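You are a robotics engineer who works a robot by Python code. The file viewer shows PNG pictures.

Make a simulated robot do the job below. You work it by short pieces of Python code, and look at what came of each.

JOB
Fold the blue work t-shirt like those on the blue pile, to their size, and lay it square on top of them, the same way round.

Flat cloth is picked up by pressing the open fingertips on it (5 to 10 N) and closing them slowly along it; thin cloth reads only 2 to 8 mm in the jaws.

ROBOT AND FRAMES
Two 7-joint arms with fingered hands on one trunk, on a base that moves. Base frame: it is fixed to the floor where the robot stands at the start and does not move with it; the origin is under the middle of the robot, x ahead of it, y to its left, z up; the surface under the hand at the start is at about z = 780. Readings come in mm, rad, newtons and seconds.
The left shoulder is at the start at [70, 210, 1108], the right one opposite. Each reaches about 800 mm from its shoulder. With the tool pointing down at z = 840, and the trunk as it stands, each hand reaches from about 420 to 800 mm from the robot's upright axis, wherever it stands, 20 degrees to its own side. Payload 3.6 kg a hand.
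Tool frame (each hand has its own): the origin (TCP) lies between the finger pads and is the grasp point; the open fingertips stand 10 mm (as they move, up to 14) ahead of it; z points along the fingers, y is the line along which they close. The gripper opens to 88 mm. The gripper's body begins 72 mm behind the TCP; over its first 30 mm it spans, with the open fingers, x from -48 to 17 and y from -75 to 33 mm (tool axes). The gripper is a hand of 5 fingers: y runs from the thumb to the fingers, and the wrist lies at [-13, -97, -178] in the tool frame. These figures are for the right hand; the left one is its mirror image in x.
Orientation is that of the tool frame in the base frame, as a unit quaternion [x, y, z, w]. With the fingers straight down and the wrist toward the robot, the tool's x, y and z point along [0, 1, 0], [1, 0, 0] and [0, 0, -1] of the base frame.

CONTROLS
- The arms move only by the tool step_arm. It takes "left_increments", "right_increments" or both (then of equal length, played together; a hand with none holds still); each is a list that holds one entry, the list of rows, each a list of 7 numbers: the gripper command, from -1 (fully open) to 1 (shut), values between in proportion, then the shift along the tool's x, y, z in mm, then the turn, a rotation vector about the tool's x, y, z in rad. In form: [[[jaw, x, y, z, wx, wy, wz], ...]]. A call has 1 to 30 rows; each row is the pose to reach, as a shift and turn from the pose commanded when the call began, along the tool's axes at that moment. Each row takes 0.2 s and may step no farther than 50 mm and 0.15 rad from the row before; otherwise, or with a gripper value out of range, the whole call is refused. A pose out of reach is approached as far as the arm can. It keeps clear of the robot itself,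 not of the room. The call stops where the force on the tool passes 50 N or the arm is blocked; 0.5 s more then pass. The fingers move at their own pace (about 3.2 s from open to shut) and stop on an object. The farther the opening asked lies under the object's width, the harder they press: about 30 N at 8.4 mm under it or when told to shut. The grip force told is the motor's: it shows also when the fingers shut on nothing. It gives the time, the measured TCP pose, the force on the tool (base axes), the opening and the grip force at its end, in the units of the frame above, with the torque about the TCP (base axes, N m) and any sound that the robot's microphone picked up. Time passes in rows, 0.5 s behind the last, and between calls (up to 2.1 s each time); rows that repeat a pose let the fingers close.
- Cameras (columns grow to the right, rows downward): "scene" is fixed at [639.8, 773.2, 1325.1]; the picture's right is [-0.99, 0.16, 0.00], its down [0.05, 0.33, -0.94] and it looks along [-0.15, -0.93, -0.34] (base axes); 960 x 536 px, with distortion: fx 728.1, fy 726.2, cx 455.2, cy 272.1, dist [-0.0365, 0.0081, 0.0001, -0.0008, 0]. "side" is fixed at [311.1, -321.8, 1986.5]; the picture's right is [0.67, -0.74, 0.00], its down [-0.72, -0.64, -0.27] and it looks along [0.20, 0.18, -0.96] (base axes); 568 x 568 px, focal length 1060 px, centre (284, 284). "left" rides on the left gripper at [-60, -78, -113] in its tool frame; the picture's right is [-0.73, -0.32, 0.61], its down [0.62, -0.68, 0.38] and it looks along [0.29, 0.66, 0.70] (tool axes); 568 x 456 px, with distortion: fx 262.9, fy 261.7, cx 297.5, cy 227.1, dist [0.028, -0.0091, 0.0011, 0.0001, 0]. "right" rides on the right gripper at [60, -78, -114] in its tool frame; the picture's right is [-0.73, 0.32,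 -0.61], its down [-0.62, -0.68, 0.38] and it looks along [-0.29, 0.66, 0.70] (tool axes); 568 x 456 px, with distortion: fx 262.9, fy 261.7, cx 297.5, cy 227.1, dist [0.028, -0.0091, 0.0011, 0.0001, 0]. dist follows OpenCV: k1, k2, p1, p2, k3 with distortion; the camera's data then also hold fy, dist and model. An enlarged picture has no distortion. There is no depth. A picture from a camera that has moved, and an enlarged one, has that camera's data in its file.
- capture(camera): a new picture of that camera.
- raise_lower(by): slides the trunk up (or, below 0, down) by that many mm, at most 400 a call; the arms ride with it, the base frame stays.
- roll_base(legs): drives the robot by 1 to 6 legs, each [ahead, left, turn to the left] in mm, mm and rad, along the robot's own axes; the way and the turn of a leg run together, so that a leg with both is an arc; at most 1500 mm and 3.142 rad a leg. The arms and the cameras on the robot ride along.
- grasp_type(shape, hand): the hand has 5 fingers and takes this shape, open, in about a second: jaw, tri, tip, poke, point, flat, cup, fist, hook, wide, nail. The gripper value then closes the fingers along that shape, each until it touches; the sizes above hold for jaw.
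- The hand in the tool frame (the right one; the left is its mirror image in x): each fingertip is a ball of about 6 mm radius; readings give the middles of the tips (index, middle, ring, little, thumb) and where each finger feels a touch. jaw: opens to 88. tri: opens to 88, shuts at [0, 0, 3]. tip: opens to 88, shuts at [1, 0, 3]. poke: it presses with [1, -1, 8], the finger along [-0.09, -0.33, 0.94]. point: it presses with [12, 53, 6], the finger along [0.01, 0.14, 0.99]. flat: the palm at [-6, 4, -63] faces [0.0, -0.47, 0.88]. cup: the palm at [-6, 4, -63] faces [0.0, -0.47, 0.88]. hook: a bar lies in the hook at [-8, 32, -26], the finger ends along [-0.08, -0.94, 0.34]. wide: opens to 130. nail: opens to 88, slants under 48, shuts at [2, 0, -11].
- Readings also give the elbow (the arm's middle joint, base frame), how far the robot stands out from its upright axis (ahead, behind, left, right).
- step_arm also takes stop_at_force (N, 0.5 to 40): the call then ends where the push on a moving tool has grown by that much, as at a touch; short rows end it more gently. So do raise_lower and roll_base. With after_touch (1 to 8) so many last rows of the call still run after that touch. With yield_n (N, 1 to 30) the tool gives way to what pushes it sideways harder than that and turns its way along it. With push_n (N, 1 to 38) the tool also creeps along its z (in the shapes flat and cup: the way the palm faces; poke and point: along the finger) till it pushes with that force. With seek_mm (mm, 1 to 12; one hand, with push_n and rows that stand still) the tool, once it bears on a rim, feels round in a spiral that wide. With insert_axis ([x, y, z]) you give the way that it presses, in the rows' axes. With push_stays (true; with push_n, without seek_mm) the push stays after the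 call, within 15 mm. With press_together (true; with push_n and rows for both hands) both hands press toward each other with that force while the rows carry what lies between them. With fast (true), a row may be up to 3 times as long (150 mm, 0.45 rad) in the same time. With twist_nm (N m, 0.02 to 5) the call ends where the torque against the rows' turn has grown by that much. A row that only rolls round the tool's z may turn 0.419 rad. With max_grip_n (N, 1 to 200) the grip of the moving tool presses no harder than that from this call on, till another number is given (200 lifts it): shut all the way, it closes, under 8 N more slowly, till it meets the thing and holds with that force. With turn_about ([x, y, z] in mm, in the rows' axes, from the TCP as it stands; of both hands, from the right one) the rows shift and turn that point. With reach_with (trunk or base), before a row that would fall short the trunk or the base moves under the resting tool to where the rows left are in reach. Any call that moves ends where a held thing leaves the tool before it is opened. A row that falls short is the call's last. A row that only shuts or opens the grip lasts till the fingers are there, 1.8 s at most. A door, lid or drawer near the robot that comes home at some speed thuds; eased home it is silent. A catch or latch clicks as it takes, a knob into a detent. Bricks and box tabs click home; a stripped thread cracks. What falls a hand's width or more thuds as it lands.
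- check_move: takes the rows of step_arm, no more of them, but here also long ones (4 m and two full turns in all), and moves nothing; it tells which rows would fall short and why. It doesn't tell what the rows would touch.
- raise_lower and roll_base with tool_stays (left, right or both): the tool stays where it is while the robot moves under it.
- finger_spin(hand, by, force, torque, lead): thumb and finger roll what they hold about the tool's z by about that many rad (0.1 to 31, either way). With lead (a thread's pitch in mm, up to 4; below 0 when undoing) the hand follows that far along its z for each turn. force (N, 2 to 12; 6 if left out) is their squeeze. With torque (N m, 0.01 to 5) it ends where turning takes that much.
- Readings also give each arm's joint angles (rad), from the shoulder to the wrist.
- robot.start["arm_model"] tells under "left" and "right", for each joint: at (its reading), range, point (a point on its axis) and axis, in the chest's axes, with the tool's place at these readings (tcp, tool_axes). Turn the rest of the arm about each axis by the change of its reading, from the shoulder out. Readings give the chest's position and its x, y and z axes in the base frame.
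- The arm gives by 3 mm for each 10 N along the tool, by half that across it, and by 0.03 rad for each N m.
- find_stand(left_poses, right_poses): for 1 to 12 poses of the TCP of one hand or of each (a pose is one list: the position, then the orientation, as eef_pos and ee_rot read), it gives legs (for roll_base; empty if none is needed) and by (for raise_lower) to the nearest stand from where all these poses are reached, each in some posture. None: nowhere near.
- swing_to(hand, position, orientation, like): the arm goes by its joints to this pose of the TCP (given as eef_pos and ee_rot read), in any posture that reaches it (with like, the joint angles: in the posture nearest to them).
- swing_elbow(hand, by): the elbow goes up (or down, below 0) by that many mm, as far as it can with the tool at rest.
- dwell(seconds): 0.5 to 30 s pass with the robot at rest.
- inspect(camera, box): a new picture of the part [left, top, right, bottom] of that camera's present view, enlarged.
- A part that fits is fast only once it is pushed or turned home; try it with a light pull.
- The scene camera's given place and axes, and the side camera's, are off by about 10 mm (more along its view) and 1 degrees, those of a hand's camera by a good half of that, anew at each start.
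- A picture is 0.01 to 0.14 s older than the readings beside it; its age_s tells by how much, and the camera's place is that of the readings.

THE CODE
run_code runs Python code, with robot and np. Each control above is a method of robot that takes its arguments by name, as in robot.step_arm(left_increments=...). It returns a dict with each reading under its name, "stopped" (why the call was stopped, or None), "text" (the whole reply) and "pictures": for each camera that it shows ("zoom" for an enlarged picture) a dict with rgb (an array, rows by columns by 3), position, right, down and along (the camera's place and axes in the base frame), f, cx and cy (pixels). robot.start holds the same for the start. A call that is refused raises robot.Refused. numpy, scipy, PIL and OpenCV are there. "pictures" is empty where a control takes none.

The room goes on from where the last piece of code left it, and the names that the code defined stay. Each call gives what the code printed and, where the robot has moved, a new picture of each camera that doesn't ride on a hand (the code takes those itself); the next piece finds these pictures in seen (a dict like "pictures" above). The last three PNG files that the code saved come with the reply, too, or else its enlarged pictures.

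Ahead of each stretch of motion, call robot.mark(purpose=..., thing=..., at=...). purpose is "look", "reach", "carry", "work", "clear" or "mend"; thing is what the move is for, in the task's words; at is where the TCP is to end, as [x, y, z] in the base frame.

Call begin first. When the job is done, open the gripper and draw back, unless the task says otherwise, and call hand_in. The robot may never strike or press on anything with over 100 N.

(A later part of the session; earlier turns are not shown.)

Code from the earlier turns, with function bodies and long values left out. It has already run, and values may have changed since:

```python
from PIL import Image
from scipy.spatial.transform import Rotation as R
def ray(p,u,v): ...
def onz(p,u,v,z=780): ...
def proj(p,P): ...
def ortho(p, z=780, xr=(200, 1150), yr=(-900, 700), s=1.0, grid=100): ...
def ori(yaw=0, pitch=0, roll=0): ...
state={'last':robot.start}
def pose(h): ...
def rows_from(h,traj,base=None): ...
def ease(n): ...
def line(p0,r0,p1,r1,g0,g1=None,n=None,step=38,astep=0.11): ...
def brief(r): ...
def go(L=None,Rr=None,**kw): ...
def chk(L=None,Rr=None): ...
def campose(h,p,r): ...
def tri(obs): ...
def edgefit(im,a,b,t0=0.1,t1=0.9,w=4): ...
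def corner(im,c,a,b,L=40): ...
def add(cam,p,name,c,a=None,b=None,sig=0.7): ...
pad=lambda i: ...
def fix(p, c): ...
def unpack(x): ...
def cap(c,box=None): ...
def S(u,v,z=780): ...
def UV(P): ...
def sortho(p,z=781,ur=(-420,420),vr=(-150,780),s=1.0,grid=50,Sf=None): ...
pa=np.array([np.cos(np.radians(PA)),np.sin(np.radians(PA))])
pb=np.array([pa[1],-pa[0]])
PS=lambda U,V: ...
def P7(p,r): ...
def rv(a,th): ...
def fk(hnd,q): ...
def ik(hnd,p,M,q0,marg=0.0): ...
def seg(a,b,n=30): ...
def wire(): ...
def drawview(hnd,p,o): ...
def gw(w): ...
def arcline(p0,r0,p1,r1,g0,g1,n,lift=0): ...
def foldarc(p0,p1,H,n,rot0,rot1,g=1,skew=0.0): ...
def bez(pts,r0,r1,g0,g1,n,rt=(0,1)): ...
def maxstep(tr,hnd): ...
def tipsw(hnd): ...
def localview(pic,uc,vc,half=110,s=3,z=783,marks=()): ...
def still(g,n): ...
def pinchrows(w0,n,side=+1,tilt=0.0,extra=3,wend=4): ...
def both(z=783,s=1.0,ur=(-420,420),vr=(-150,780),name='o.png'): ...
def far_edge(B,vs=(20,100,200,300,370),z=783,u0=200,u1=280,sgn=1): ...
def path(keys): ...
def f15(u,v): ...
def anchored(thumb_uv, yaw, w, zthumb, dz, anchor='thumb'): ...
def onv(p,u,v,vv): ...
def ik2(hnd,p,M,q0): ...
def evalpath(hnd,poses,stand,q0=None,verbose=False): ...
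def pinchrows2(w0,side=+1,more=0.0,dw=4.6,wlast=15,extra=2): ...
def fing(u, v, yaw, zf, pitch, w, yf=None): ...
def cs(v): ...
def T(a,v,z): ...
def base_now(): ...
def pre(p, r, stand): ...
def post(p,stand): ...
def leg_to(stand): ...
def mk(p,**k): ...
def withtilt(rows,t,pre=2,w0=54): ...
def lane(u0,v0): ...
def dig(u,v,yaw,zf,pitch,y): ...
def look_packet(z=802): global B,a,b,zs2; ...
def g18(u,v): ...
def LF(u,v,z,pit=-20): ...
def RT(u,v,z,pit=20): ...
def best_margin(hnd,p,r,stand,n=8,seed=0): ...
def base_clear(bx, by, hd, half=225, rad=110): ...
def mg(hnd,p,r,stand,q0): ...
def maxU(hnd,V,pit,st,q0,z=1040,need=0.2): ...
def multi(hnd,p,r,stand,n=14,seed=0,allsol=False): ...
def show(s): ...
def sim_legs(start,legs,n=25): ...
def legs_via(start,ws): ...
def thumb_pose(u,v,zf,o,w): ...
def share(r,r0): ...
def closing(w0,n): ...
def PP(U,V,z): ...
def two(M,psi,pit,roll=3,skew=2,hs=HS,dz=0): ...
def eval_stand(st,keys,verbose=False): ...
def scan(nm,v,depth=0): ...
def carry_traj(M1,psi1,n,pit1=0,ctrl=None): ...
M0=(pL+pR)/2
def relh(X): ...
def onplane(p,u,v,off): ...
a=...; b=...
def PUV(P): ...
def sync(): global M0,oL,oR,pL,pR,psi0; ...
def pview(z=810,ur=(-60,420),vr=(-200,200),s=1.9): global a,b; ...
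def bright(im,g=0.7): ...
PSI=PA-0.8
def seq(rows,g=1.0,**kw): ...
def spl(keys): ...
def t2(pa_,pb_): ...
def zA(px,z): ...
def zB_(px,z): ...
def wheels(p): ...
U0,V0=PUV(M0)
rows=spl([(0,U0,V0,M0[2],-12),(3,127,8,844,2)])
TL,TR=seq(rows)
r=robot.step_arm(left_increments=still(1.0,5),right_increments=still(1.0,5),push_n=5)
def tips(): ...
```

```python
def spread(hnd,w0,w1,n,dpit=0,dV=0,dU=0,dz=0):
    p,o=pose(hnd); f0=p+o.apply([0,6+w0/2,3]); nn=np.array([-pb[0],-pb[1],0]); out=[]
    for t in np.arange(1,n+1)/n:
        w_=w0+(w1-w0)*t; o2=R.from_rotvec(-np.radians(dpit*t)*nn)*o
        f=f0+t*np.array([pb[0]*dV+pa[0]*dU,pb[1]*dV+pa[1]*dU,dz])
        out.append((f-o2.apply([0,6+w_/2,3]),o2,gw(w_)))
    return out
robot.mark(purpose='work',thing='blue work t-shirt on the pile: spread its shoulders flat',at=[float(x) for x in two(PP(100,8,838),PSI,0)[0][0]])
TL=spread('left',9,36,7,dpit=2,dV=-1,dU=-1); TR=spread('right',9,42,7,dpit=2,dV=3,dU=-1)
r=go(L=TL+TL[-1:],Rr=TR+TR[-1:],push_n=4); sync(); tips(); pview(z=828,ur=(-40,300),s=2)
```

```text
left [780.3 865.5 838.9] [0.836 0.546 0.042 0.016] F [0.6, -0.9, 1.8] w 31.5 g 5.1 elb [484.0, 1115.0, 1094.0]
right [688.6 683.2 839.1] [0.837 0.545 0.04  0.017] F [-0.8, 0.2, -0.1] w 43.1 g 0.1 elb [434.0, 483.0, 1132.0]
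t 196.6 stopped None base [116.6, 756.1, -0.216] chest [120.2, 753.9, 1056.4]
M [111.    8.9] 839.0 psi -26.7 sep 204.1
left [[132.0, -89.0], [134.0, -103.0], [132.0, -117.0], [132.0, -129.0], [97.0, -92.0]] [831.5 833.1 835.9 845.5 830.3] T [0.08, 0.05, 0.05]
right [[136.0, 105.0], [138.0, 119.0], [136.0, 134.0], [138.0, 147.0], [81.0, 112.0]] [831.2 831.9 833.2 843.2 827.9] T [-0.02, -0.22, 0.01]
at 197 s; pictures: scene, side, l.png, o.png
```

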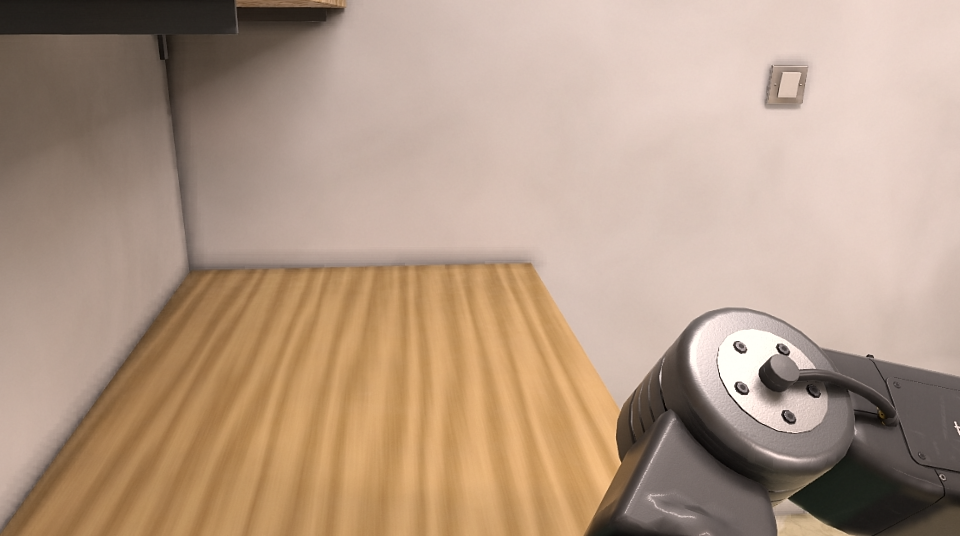

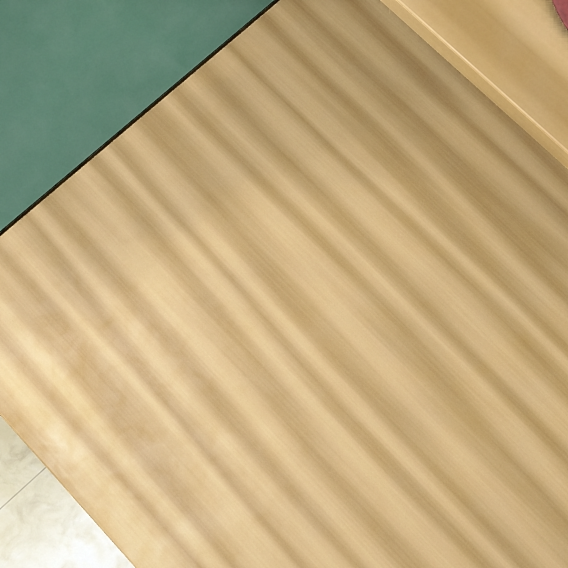

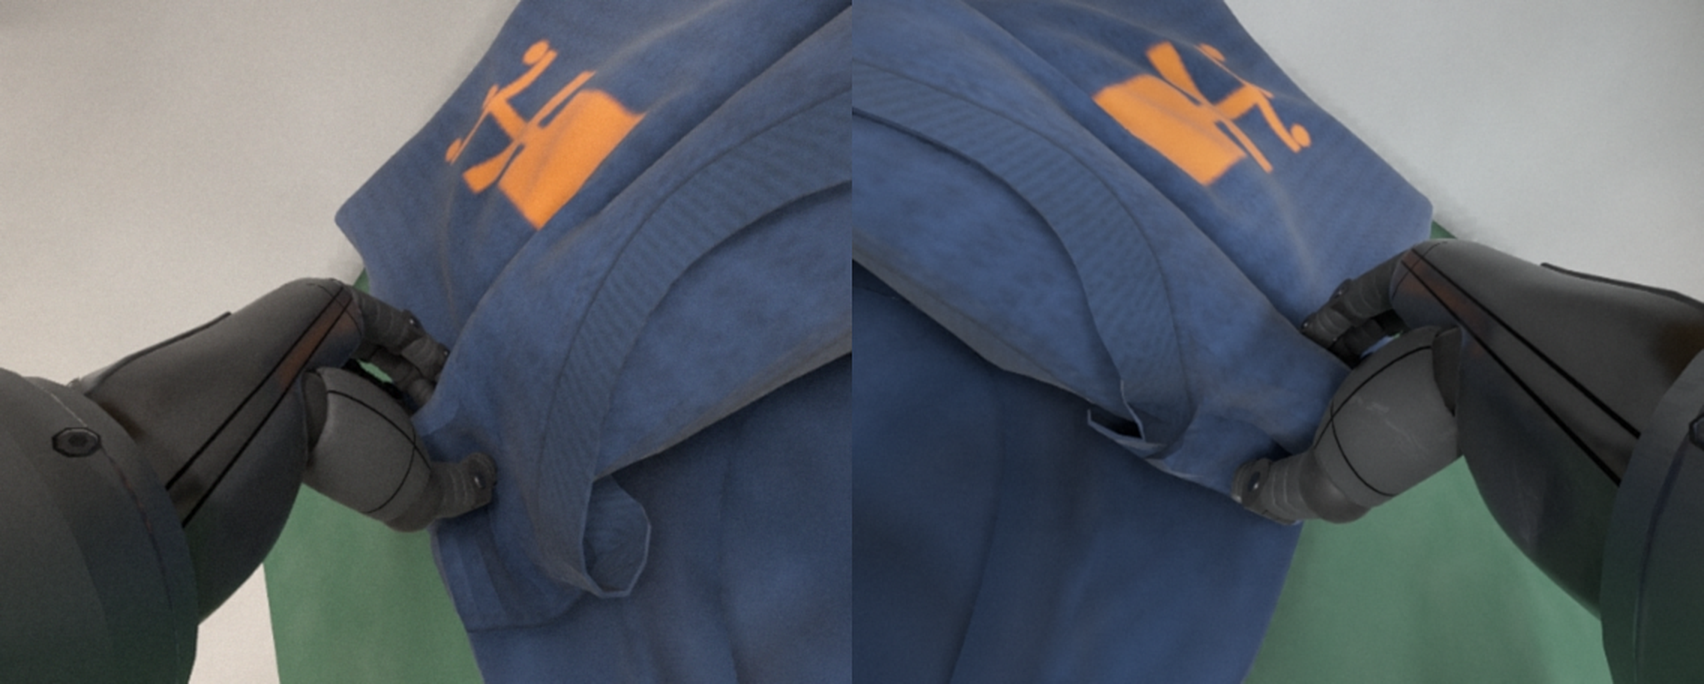

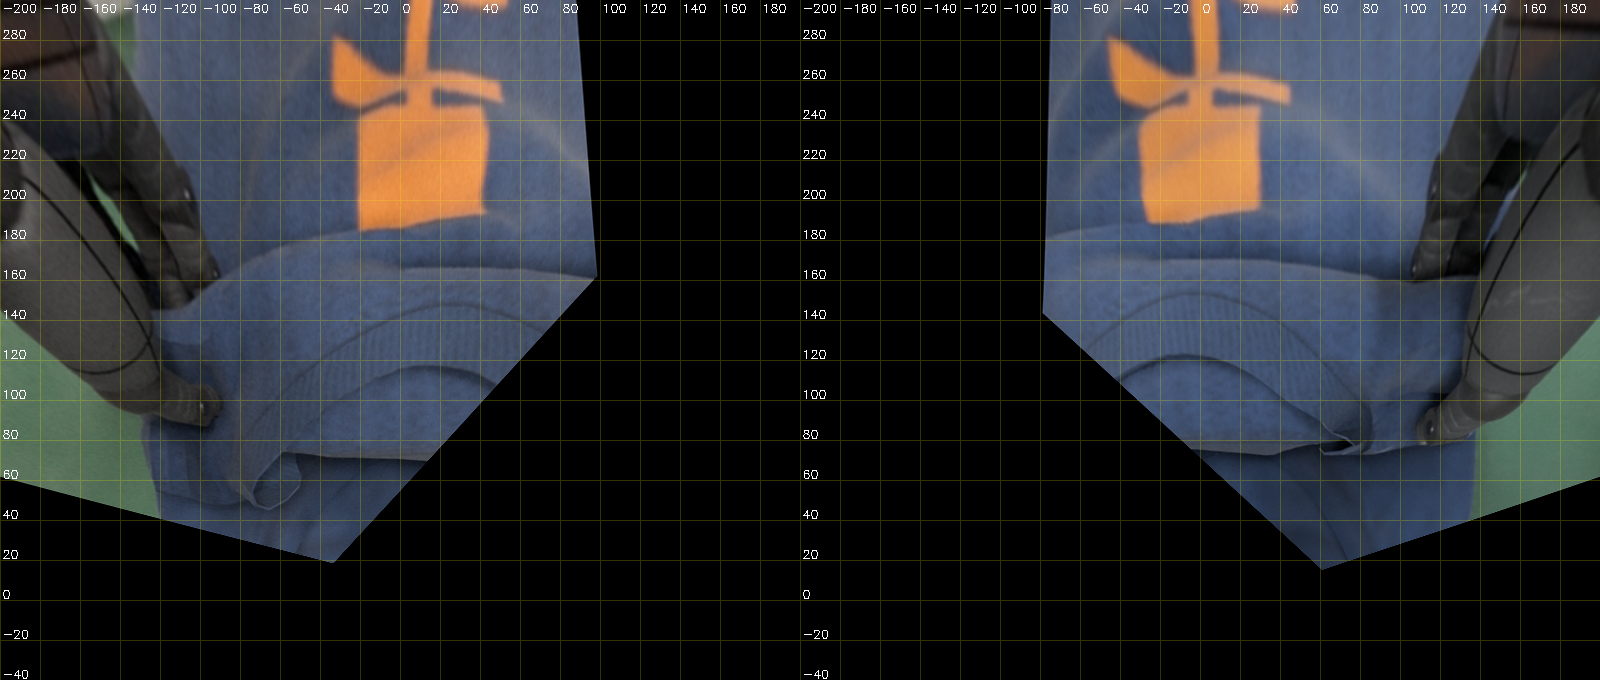

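```python
def zoomb(c,box,name,W=1136,k=1.6):
    z=cap(c,box); im=(255*np.clip(z['rgb']/255*k,0,1)**0.85).astype(np.uint8); Image.fromarray(im).resize((W,int(W*im.shape[0]/im.shape[1])),Image.LANCZOS).save(name); return z
zl=zoomb('left',[260,200,568,456],'l.png'); zr=zoomb('right',[0,150,340,420],'r.png')
```

```text
at 197 s; pictures: l.png, r.png
```

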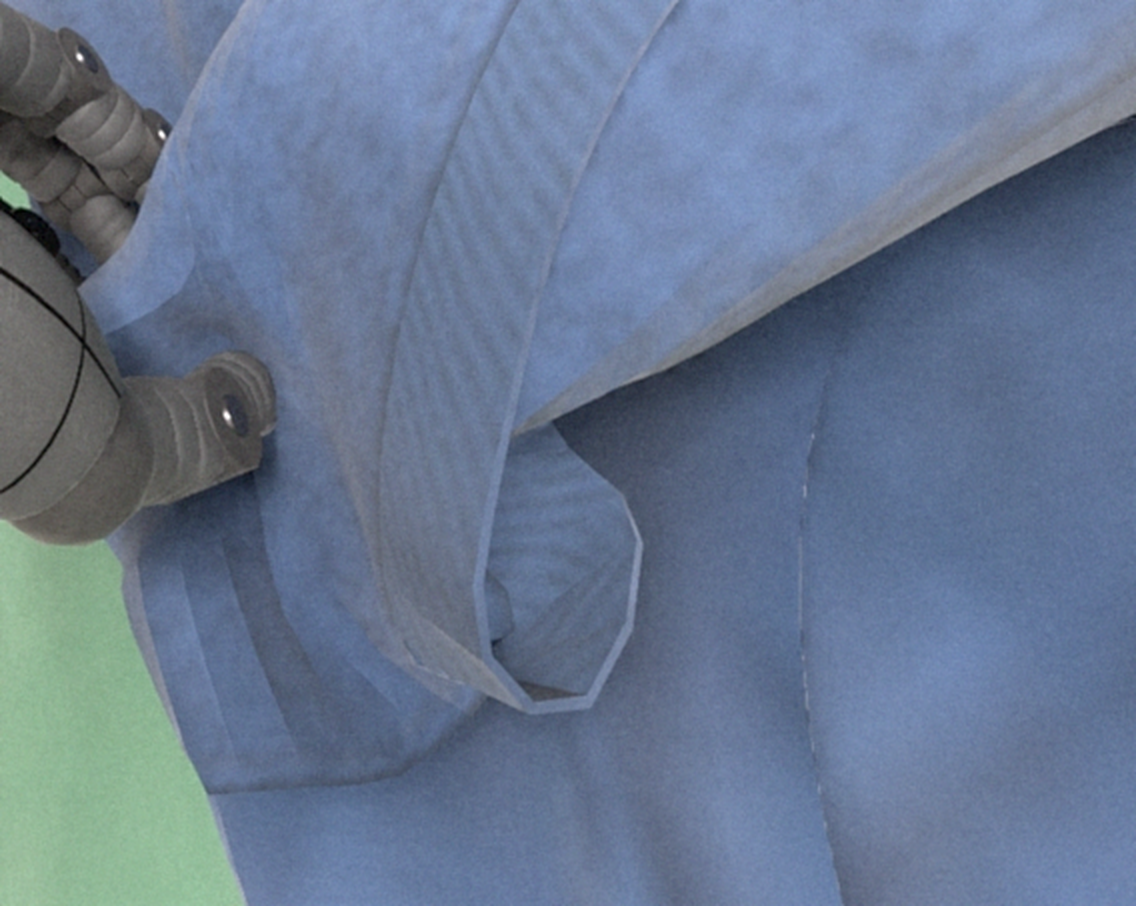

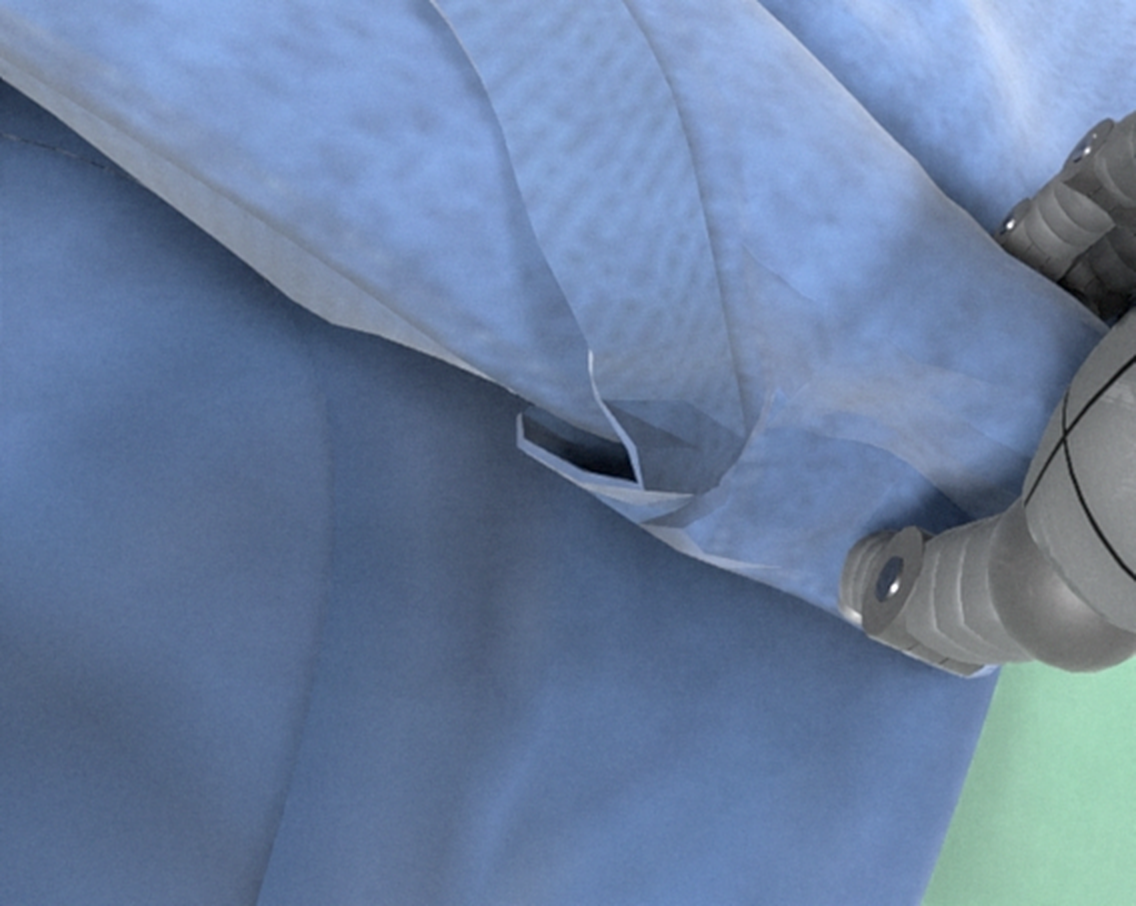

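```python
def hp(hnd,Ut,Vt,zt,Uf,zf,roll=3,skew=2):
    # pose and opening with the thumb's underside at (Ut,Vt,zt) and the fingers' line at Uf, underside zf
    sep=np.hypot(Uf-Ut,zf-zt); w_=sep-12; pit=np.degrees(np.arcsin((zf-zt+1.0)/sep)); o=two([0,0,0],PSI,pit,roll=roll,skew=skew)[0][1]
    return PP(Ut,Vt,zt+6)-o.apply([0,-sep/2,2.3]),o,gw(w_)
def now(hnd,w_): p,o=pose(hnd); return p,o,gw(w_)
TR=path([(*now('right',42),0),(*hp('right',88,110,839,137,835),2),(*hp('right',99,108,839,137,835),2),(*hp('right',99,108,826,137,831),3)])
TL=path([(*now('left',34),0),(*hp('left',96,-92,829.5,134,832),4),(*hp('left',96,-92,827,134,831.5),3)])
TL=[(p,o,gw(31)) for p,o,g in TL]
print([round((1-g)*44) for p,o,g in TR],PUV(TL[-1][0]),PUV(pose('left')[0]))
robot.mark(purpose='mend',thing='blue work t-shirt on the pile: spread its right shoulder flat',at=[float(x) for x in hp('right',58,112,824,137,831)[0]])
r=go(Rr=TR); sync(); tips(); pview(z=828,ur=(-40,300),s=2)
```

```text
[40, 37, 32, 26, 26, 26, 26] [114.60241817 -92.28772205] [113.52085816 -93.13148125]
left [780.4 865.1 839.2] [0.836 0.546 0.042 0.016] F [2.0, -1.6, 3.2] w 19.6 g 1.4 elb [484.0, 1115.0, 1094.0]
right [697.4 681.7 838.3] [0.835 0.544 0.061 0.055] F [-1.1, 0.0, 3.6] w 20.0 g 1.1 elb [436.0, 492.0, 1133.0]
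t 199.1 stopped None base [116.6, 756.1, -0.216] chest [119.8, 753.7, 1056.7]
M [115.5   7.8] 838.8 psi -24.35 sep 201.3
left [[130.0, -88.0], [130.0, -102.0], [124.0, -117.0], [124.0, -128.0], [97.0, -92.0]] [830.2 832.1 834.8 846.1 830. ] T [0.1, 0.07, 0.04]
right [[132.0, 103.0], [134.0, 117.0], [128.0, 132.0], [129.0, 145.0], [104.0, 108.0]] [831.7 831.3 833.  843.1 828.1] T [0.03, -0.06, 0.03]
at 199 s; pictures: scene, side, l.png, o.png
```

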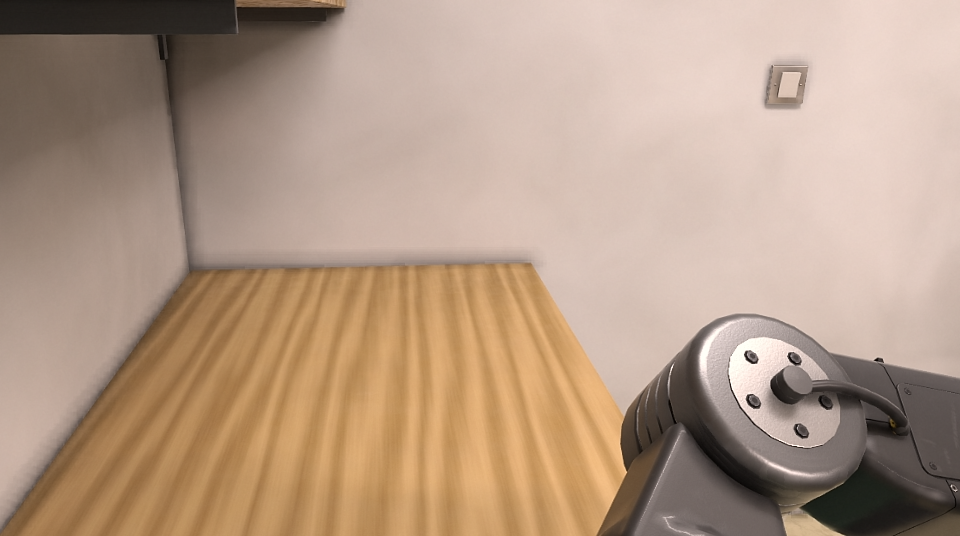

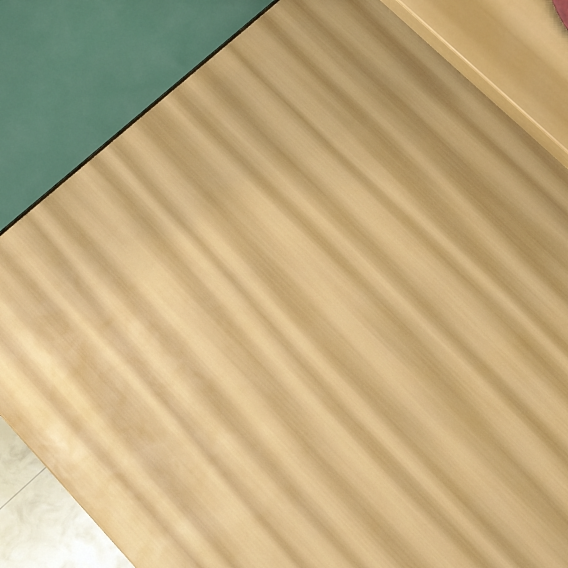

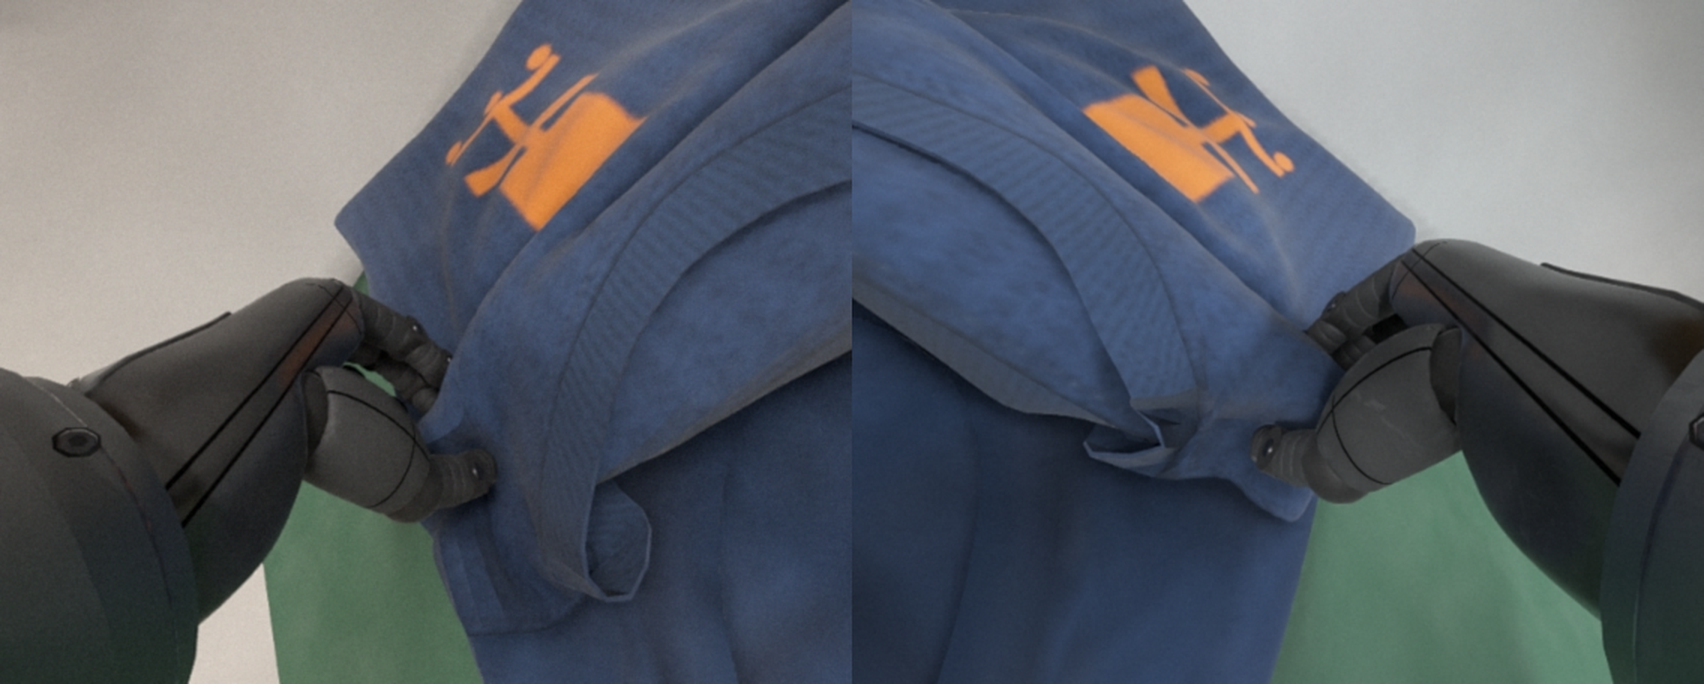

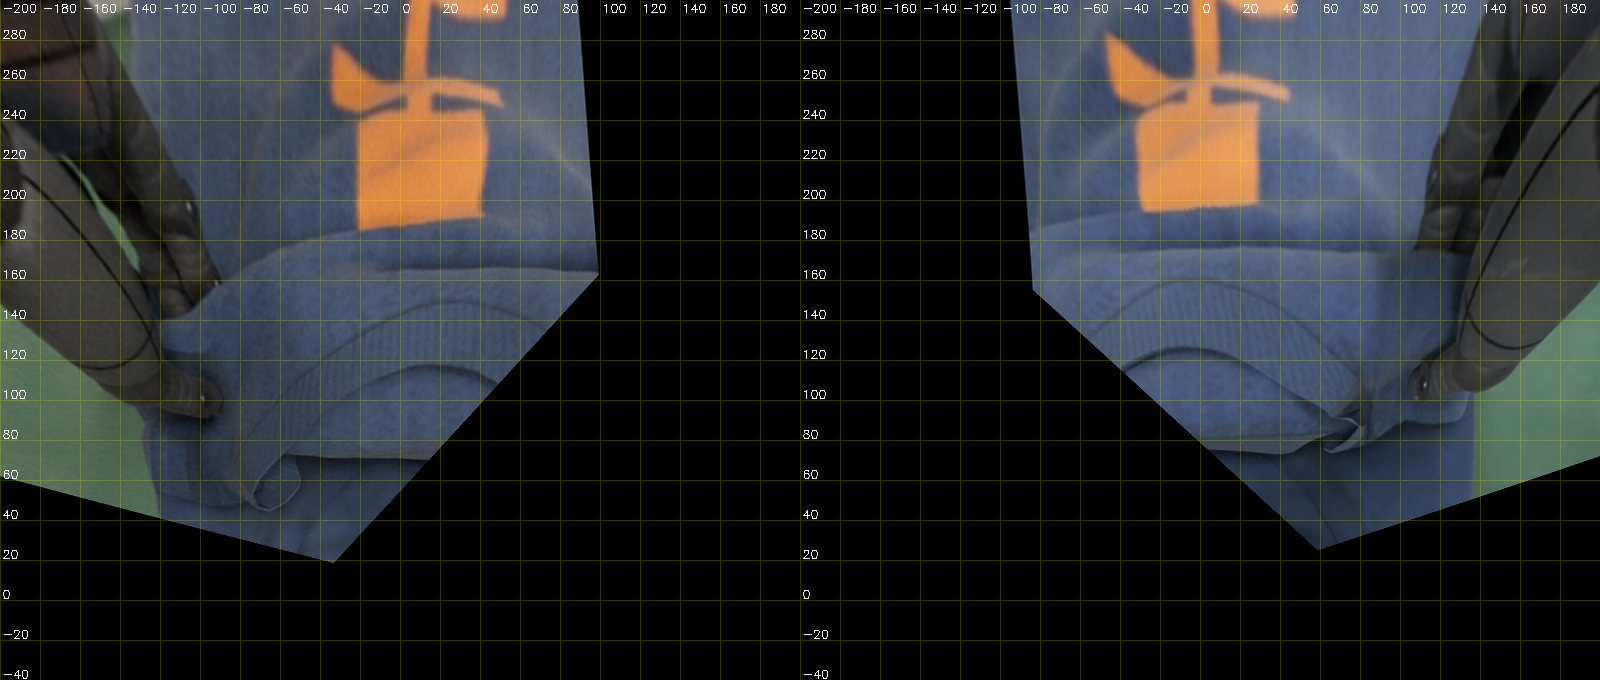

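```python
TR=path([(*now('right',21),0),(*hp('right',96,108,827,134,833.5),2),(*hp('right',62,111,824.5,134,834),9)])
TL=path([(*now('left',21),0),(*hp('left',95,-92,828.5,131,833),3),(*hp('left',83,-93,827.5,131,833.5),8)])
print([round((1-g)*44) for p,o,g in TR],[round((1-g)*44) for p,o,g in TL])
r=go(L=TL,Rr=TR,push_n=4); sync(); tips(); pview(z=828,ur=(-40,300),s=2)
```

```text
[24, 27, 30, 34, 38, 42, 45, 49, 53, 57, 61] [22, 23, 24, 26, 27, 29, 30, 32, 33, 35, 36]
left [773.7 868.9 837.4] [0.836 0.543 0.057 0.048] F [0.9, -0.2, 1.9] w 29.3 g 5.1 elb [474.0, 1130.0, 1086.0]
right [680.1 688.7 832.7] [0.836 0.544 0.059 0.05 ] F [0.1, -1.0, 3.8] w 63.8 g 0.1 elb [436.0, 491.0, 1132.0]
t 202.1 stopped None base [116.6, 756.1, -0.216] chest [119.8, 754.0, 1056.6]
M [102.3   8.1] 835.0 psi -27.45 sep 203.1
left [[124.0, -89.0], [126.0, -103.0], [125.0, -116.0], [124.0, -129.0], [92.0, -92.0]] [830.1 832.9 834.8 845.2 828.7] T [-0.02, 0.06, -0.01]
right [[137.0, 104.0], [138.0, 117.0], [136.0, 133.0], [134.0, 144.0], [61.0, 110.0]] [829.6 829.3 831.6 841.7 818.4] T [0.12, -0.04, 0.07]
at 202 s; pictures: scene, side, l.png, o.png
```

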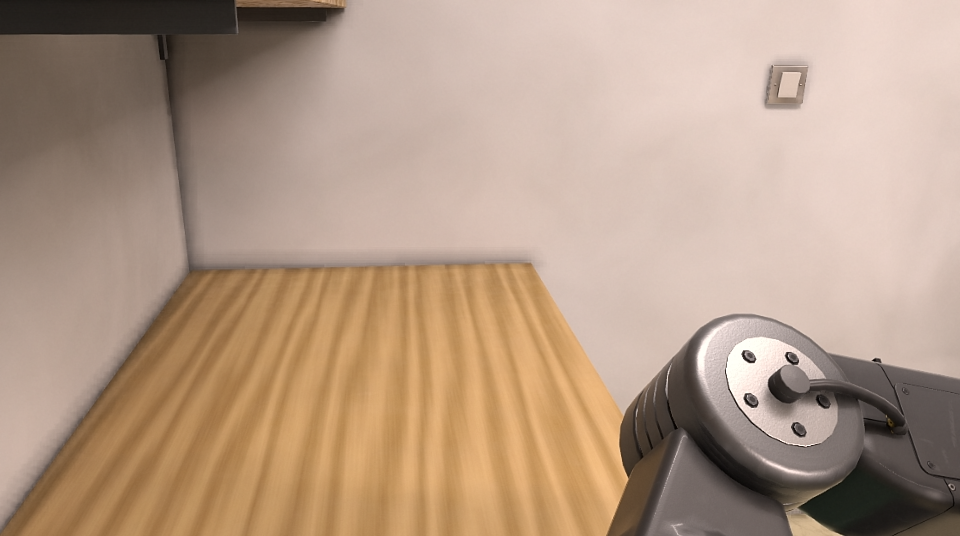

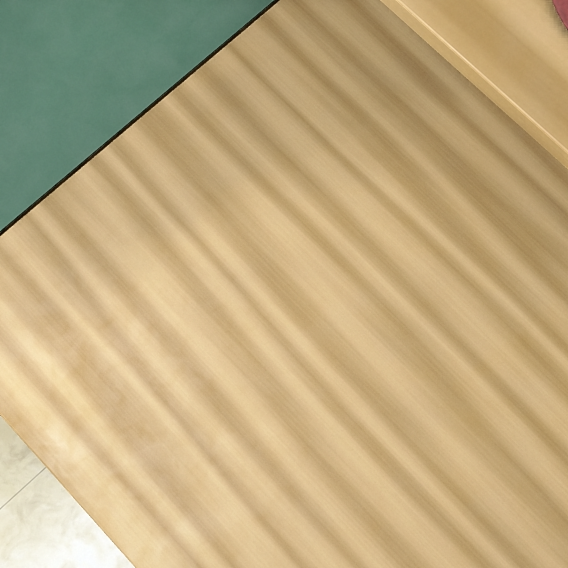

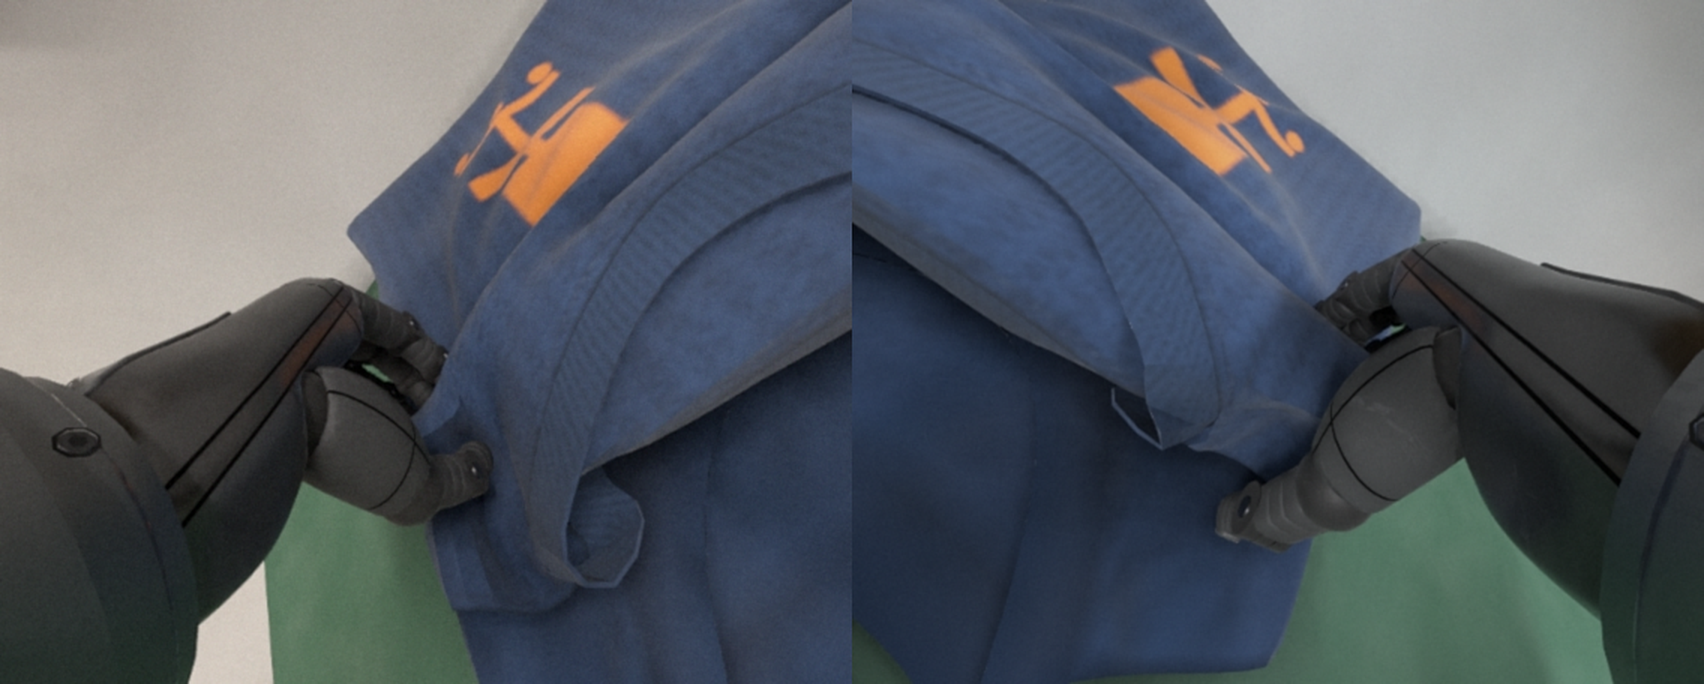

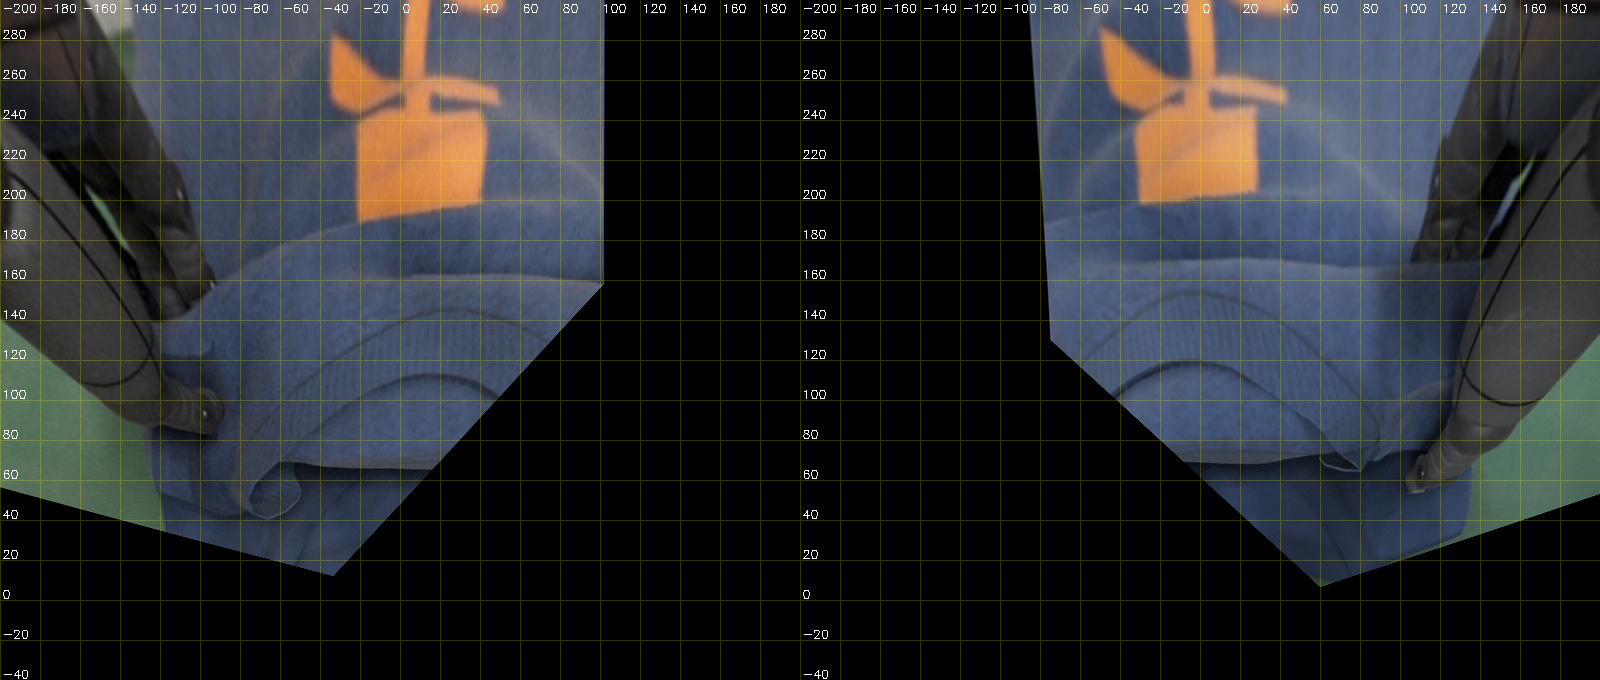

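```python
print('L fold corner',zA((347,232),850),'R',zB_((1421,210),850))
def sidepose(hnd,U,V,z,pit,dyaw=0,roll=0):
    return PP(U,V,z),ori(PSI+(90 if hnd=='right' else -90)+dyaw,pit,roll)
pR,oR=pose('right'); t1=sidepose('right',112,205,858,38)
TR=path([(pR,oR,gw(62),0),(pR+[0,0,22],oR,gw(62),1),(pR+[0,0,48],oR,gw(60),1)])
TR+=bez([pR+[0,0,48],pR+[0,0,85],t1[0]+[0,0,70],t1[0]],oR,t1[1],gw(60),gw(44),16)
print(maxstep(TR,'right')); b0,hd0=base_now(); st=(b0[0],b0[1],np.degrees(hd0),1056)
print(evalpath('right',[(p,o) for p,o,g in TR]+[sidepose('right',112,125,840,48),sidepose('right',70,125,835,48)],st))
c=chk(Rr=TR)
```

```text
L fold corner [ 344.4 -136.9] R [357.6 152.3]
(np.float64(26.0), 0.124)
0.25j6 0.26j6 0.28j6 0.30j6 0.32j6 0.35j6 0.39j6 0.45j6 0.54j6 0.58j4 0.59j4 0.62j4 0.67j4 0.73j4 0.79j4 0.73j6 0.60j6 0.52j6 0.56j6 0.63j6
every row is in reach
right fingertips at the last pose, as now bent (base frame): [[661.0, 627.0, 877.0], [673.0, 620.0, 876.0], [686.0, 613.0, 879.0], [693.0, 601.0, 887.0], [639.0, 571.0, 831.0]]
at 203 s; pictures: scene, side
```

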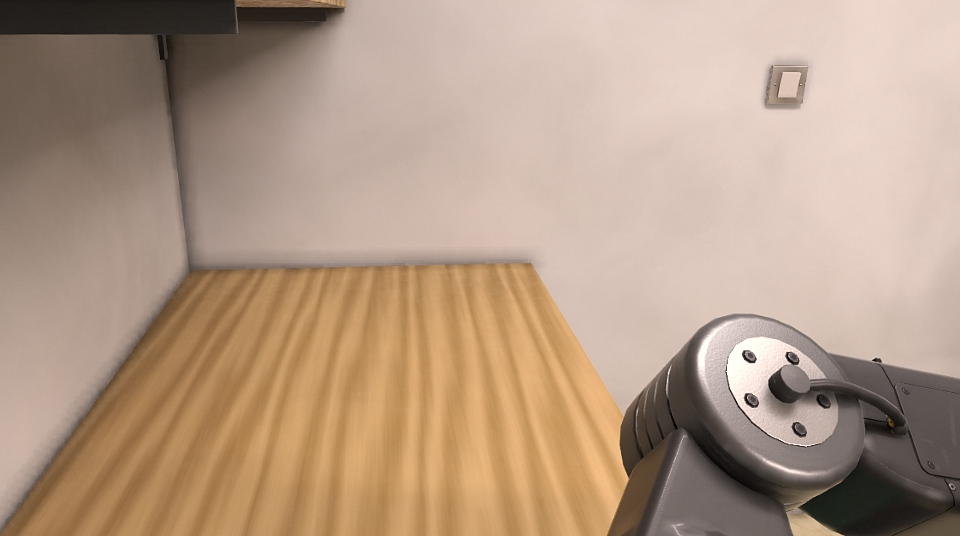

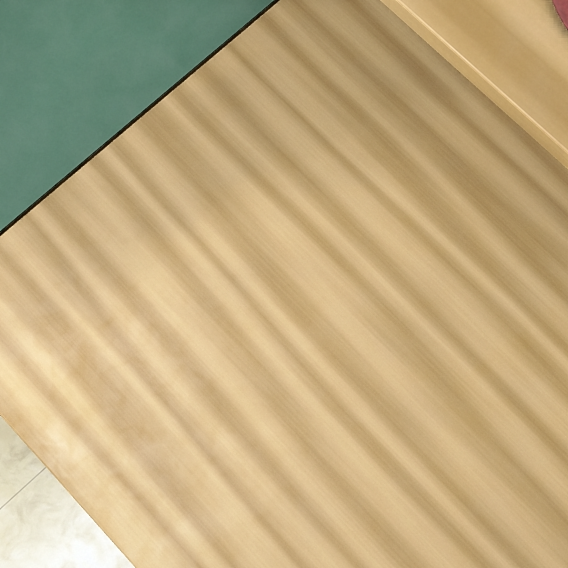

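```python
du=np.array([pa[0],pa[1],0.]); dv=np.array([pb[0],pb[1],0.])
TR=path([(pR,oR,gw(64),0),(pR+[0,0,14]+3*du,oR,gw(68),1),(pR+[0,0,34]+6*du,oR,gw(68),1),(pR+[0,0,54]+7*du,oR,gw(66),1)])
TR+=bez([pR+[0,0,54]+7*du,pR+[0,0,85]+20*dv,t1[0]+[0,0,60],t1[0]],oR,t1[1],gw(66),gw(44),15)
print(maxstep(TR,'right'))
robot.mark(purpose='mend',thing='blue work t-shirt on the pile: take the ridge at its right shoulder from the side',at=[float(x) for x in t1[0]])
r=go(Rr=TR); tips(); pview(z=828,ur=(-40,300),s=2)
```

```text
(np.float64(20.2), 0.132)
left [774.3 867.7 838.8] [0.836 0.543 0.059 0.049] F [1.5, -0.8, 3.9] w 21.8 g 1.1 elb [474.0, 1130.0, 1086.0]
right [652.  596.4 856. ] [0.216 0.919 0.321 0.073] F [0.6, -0.8, -0.1] w 44.0 g 0.0 elb [337.0, 297.0, 1044.0]
t 208.3 stopped None base [116.6, 756.1, -0.216] chest [119.9, 752.7, 1056.3]
left [[125.0, -88.0], [123.0, -102.0], [117.0, -115.0], [117.0, -128.0], [91.0, -92.0]] [832.5 832.6 835.6 846.4 828.8] T [0.01, 0.02, 0.02]
right [[108.0, 182.0], [122.0, 181.0], [136.0, 182.0], [147.0, 188.0], [112.0, 226.0]] [864.7 864.7 866.9 876.3 830. ] T [0.08, 0.06, 0.07]
at 208 s; pictures: scene, side, l.png, o.png
```

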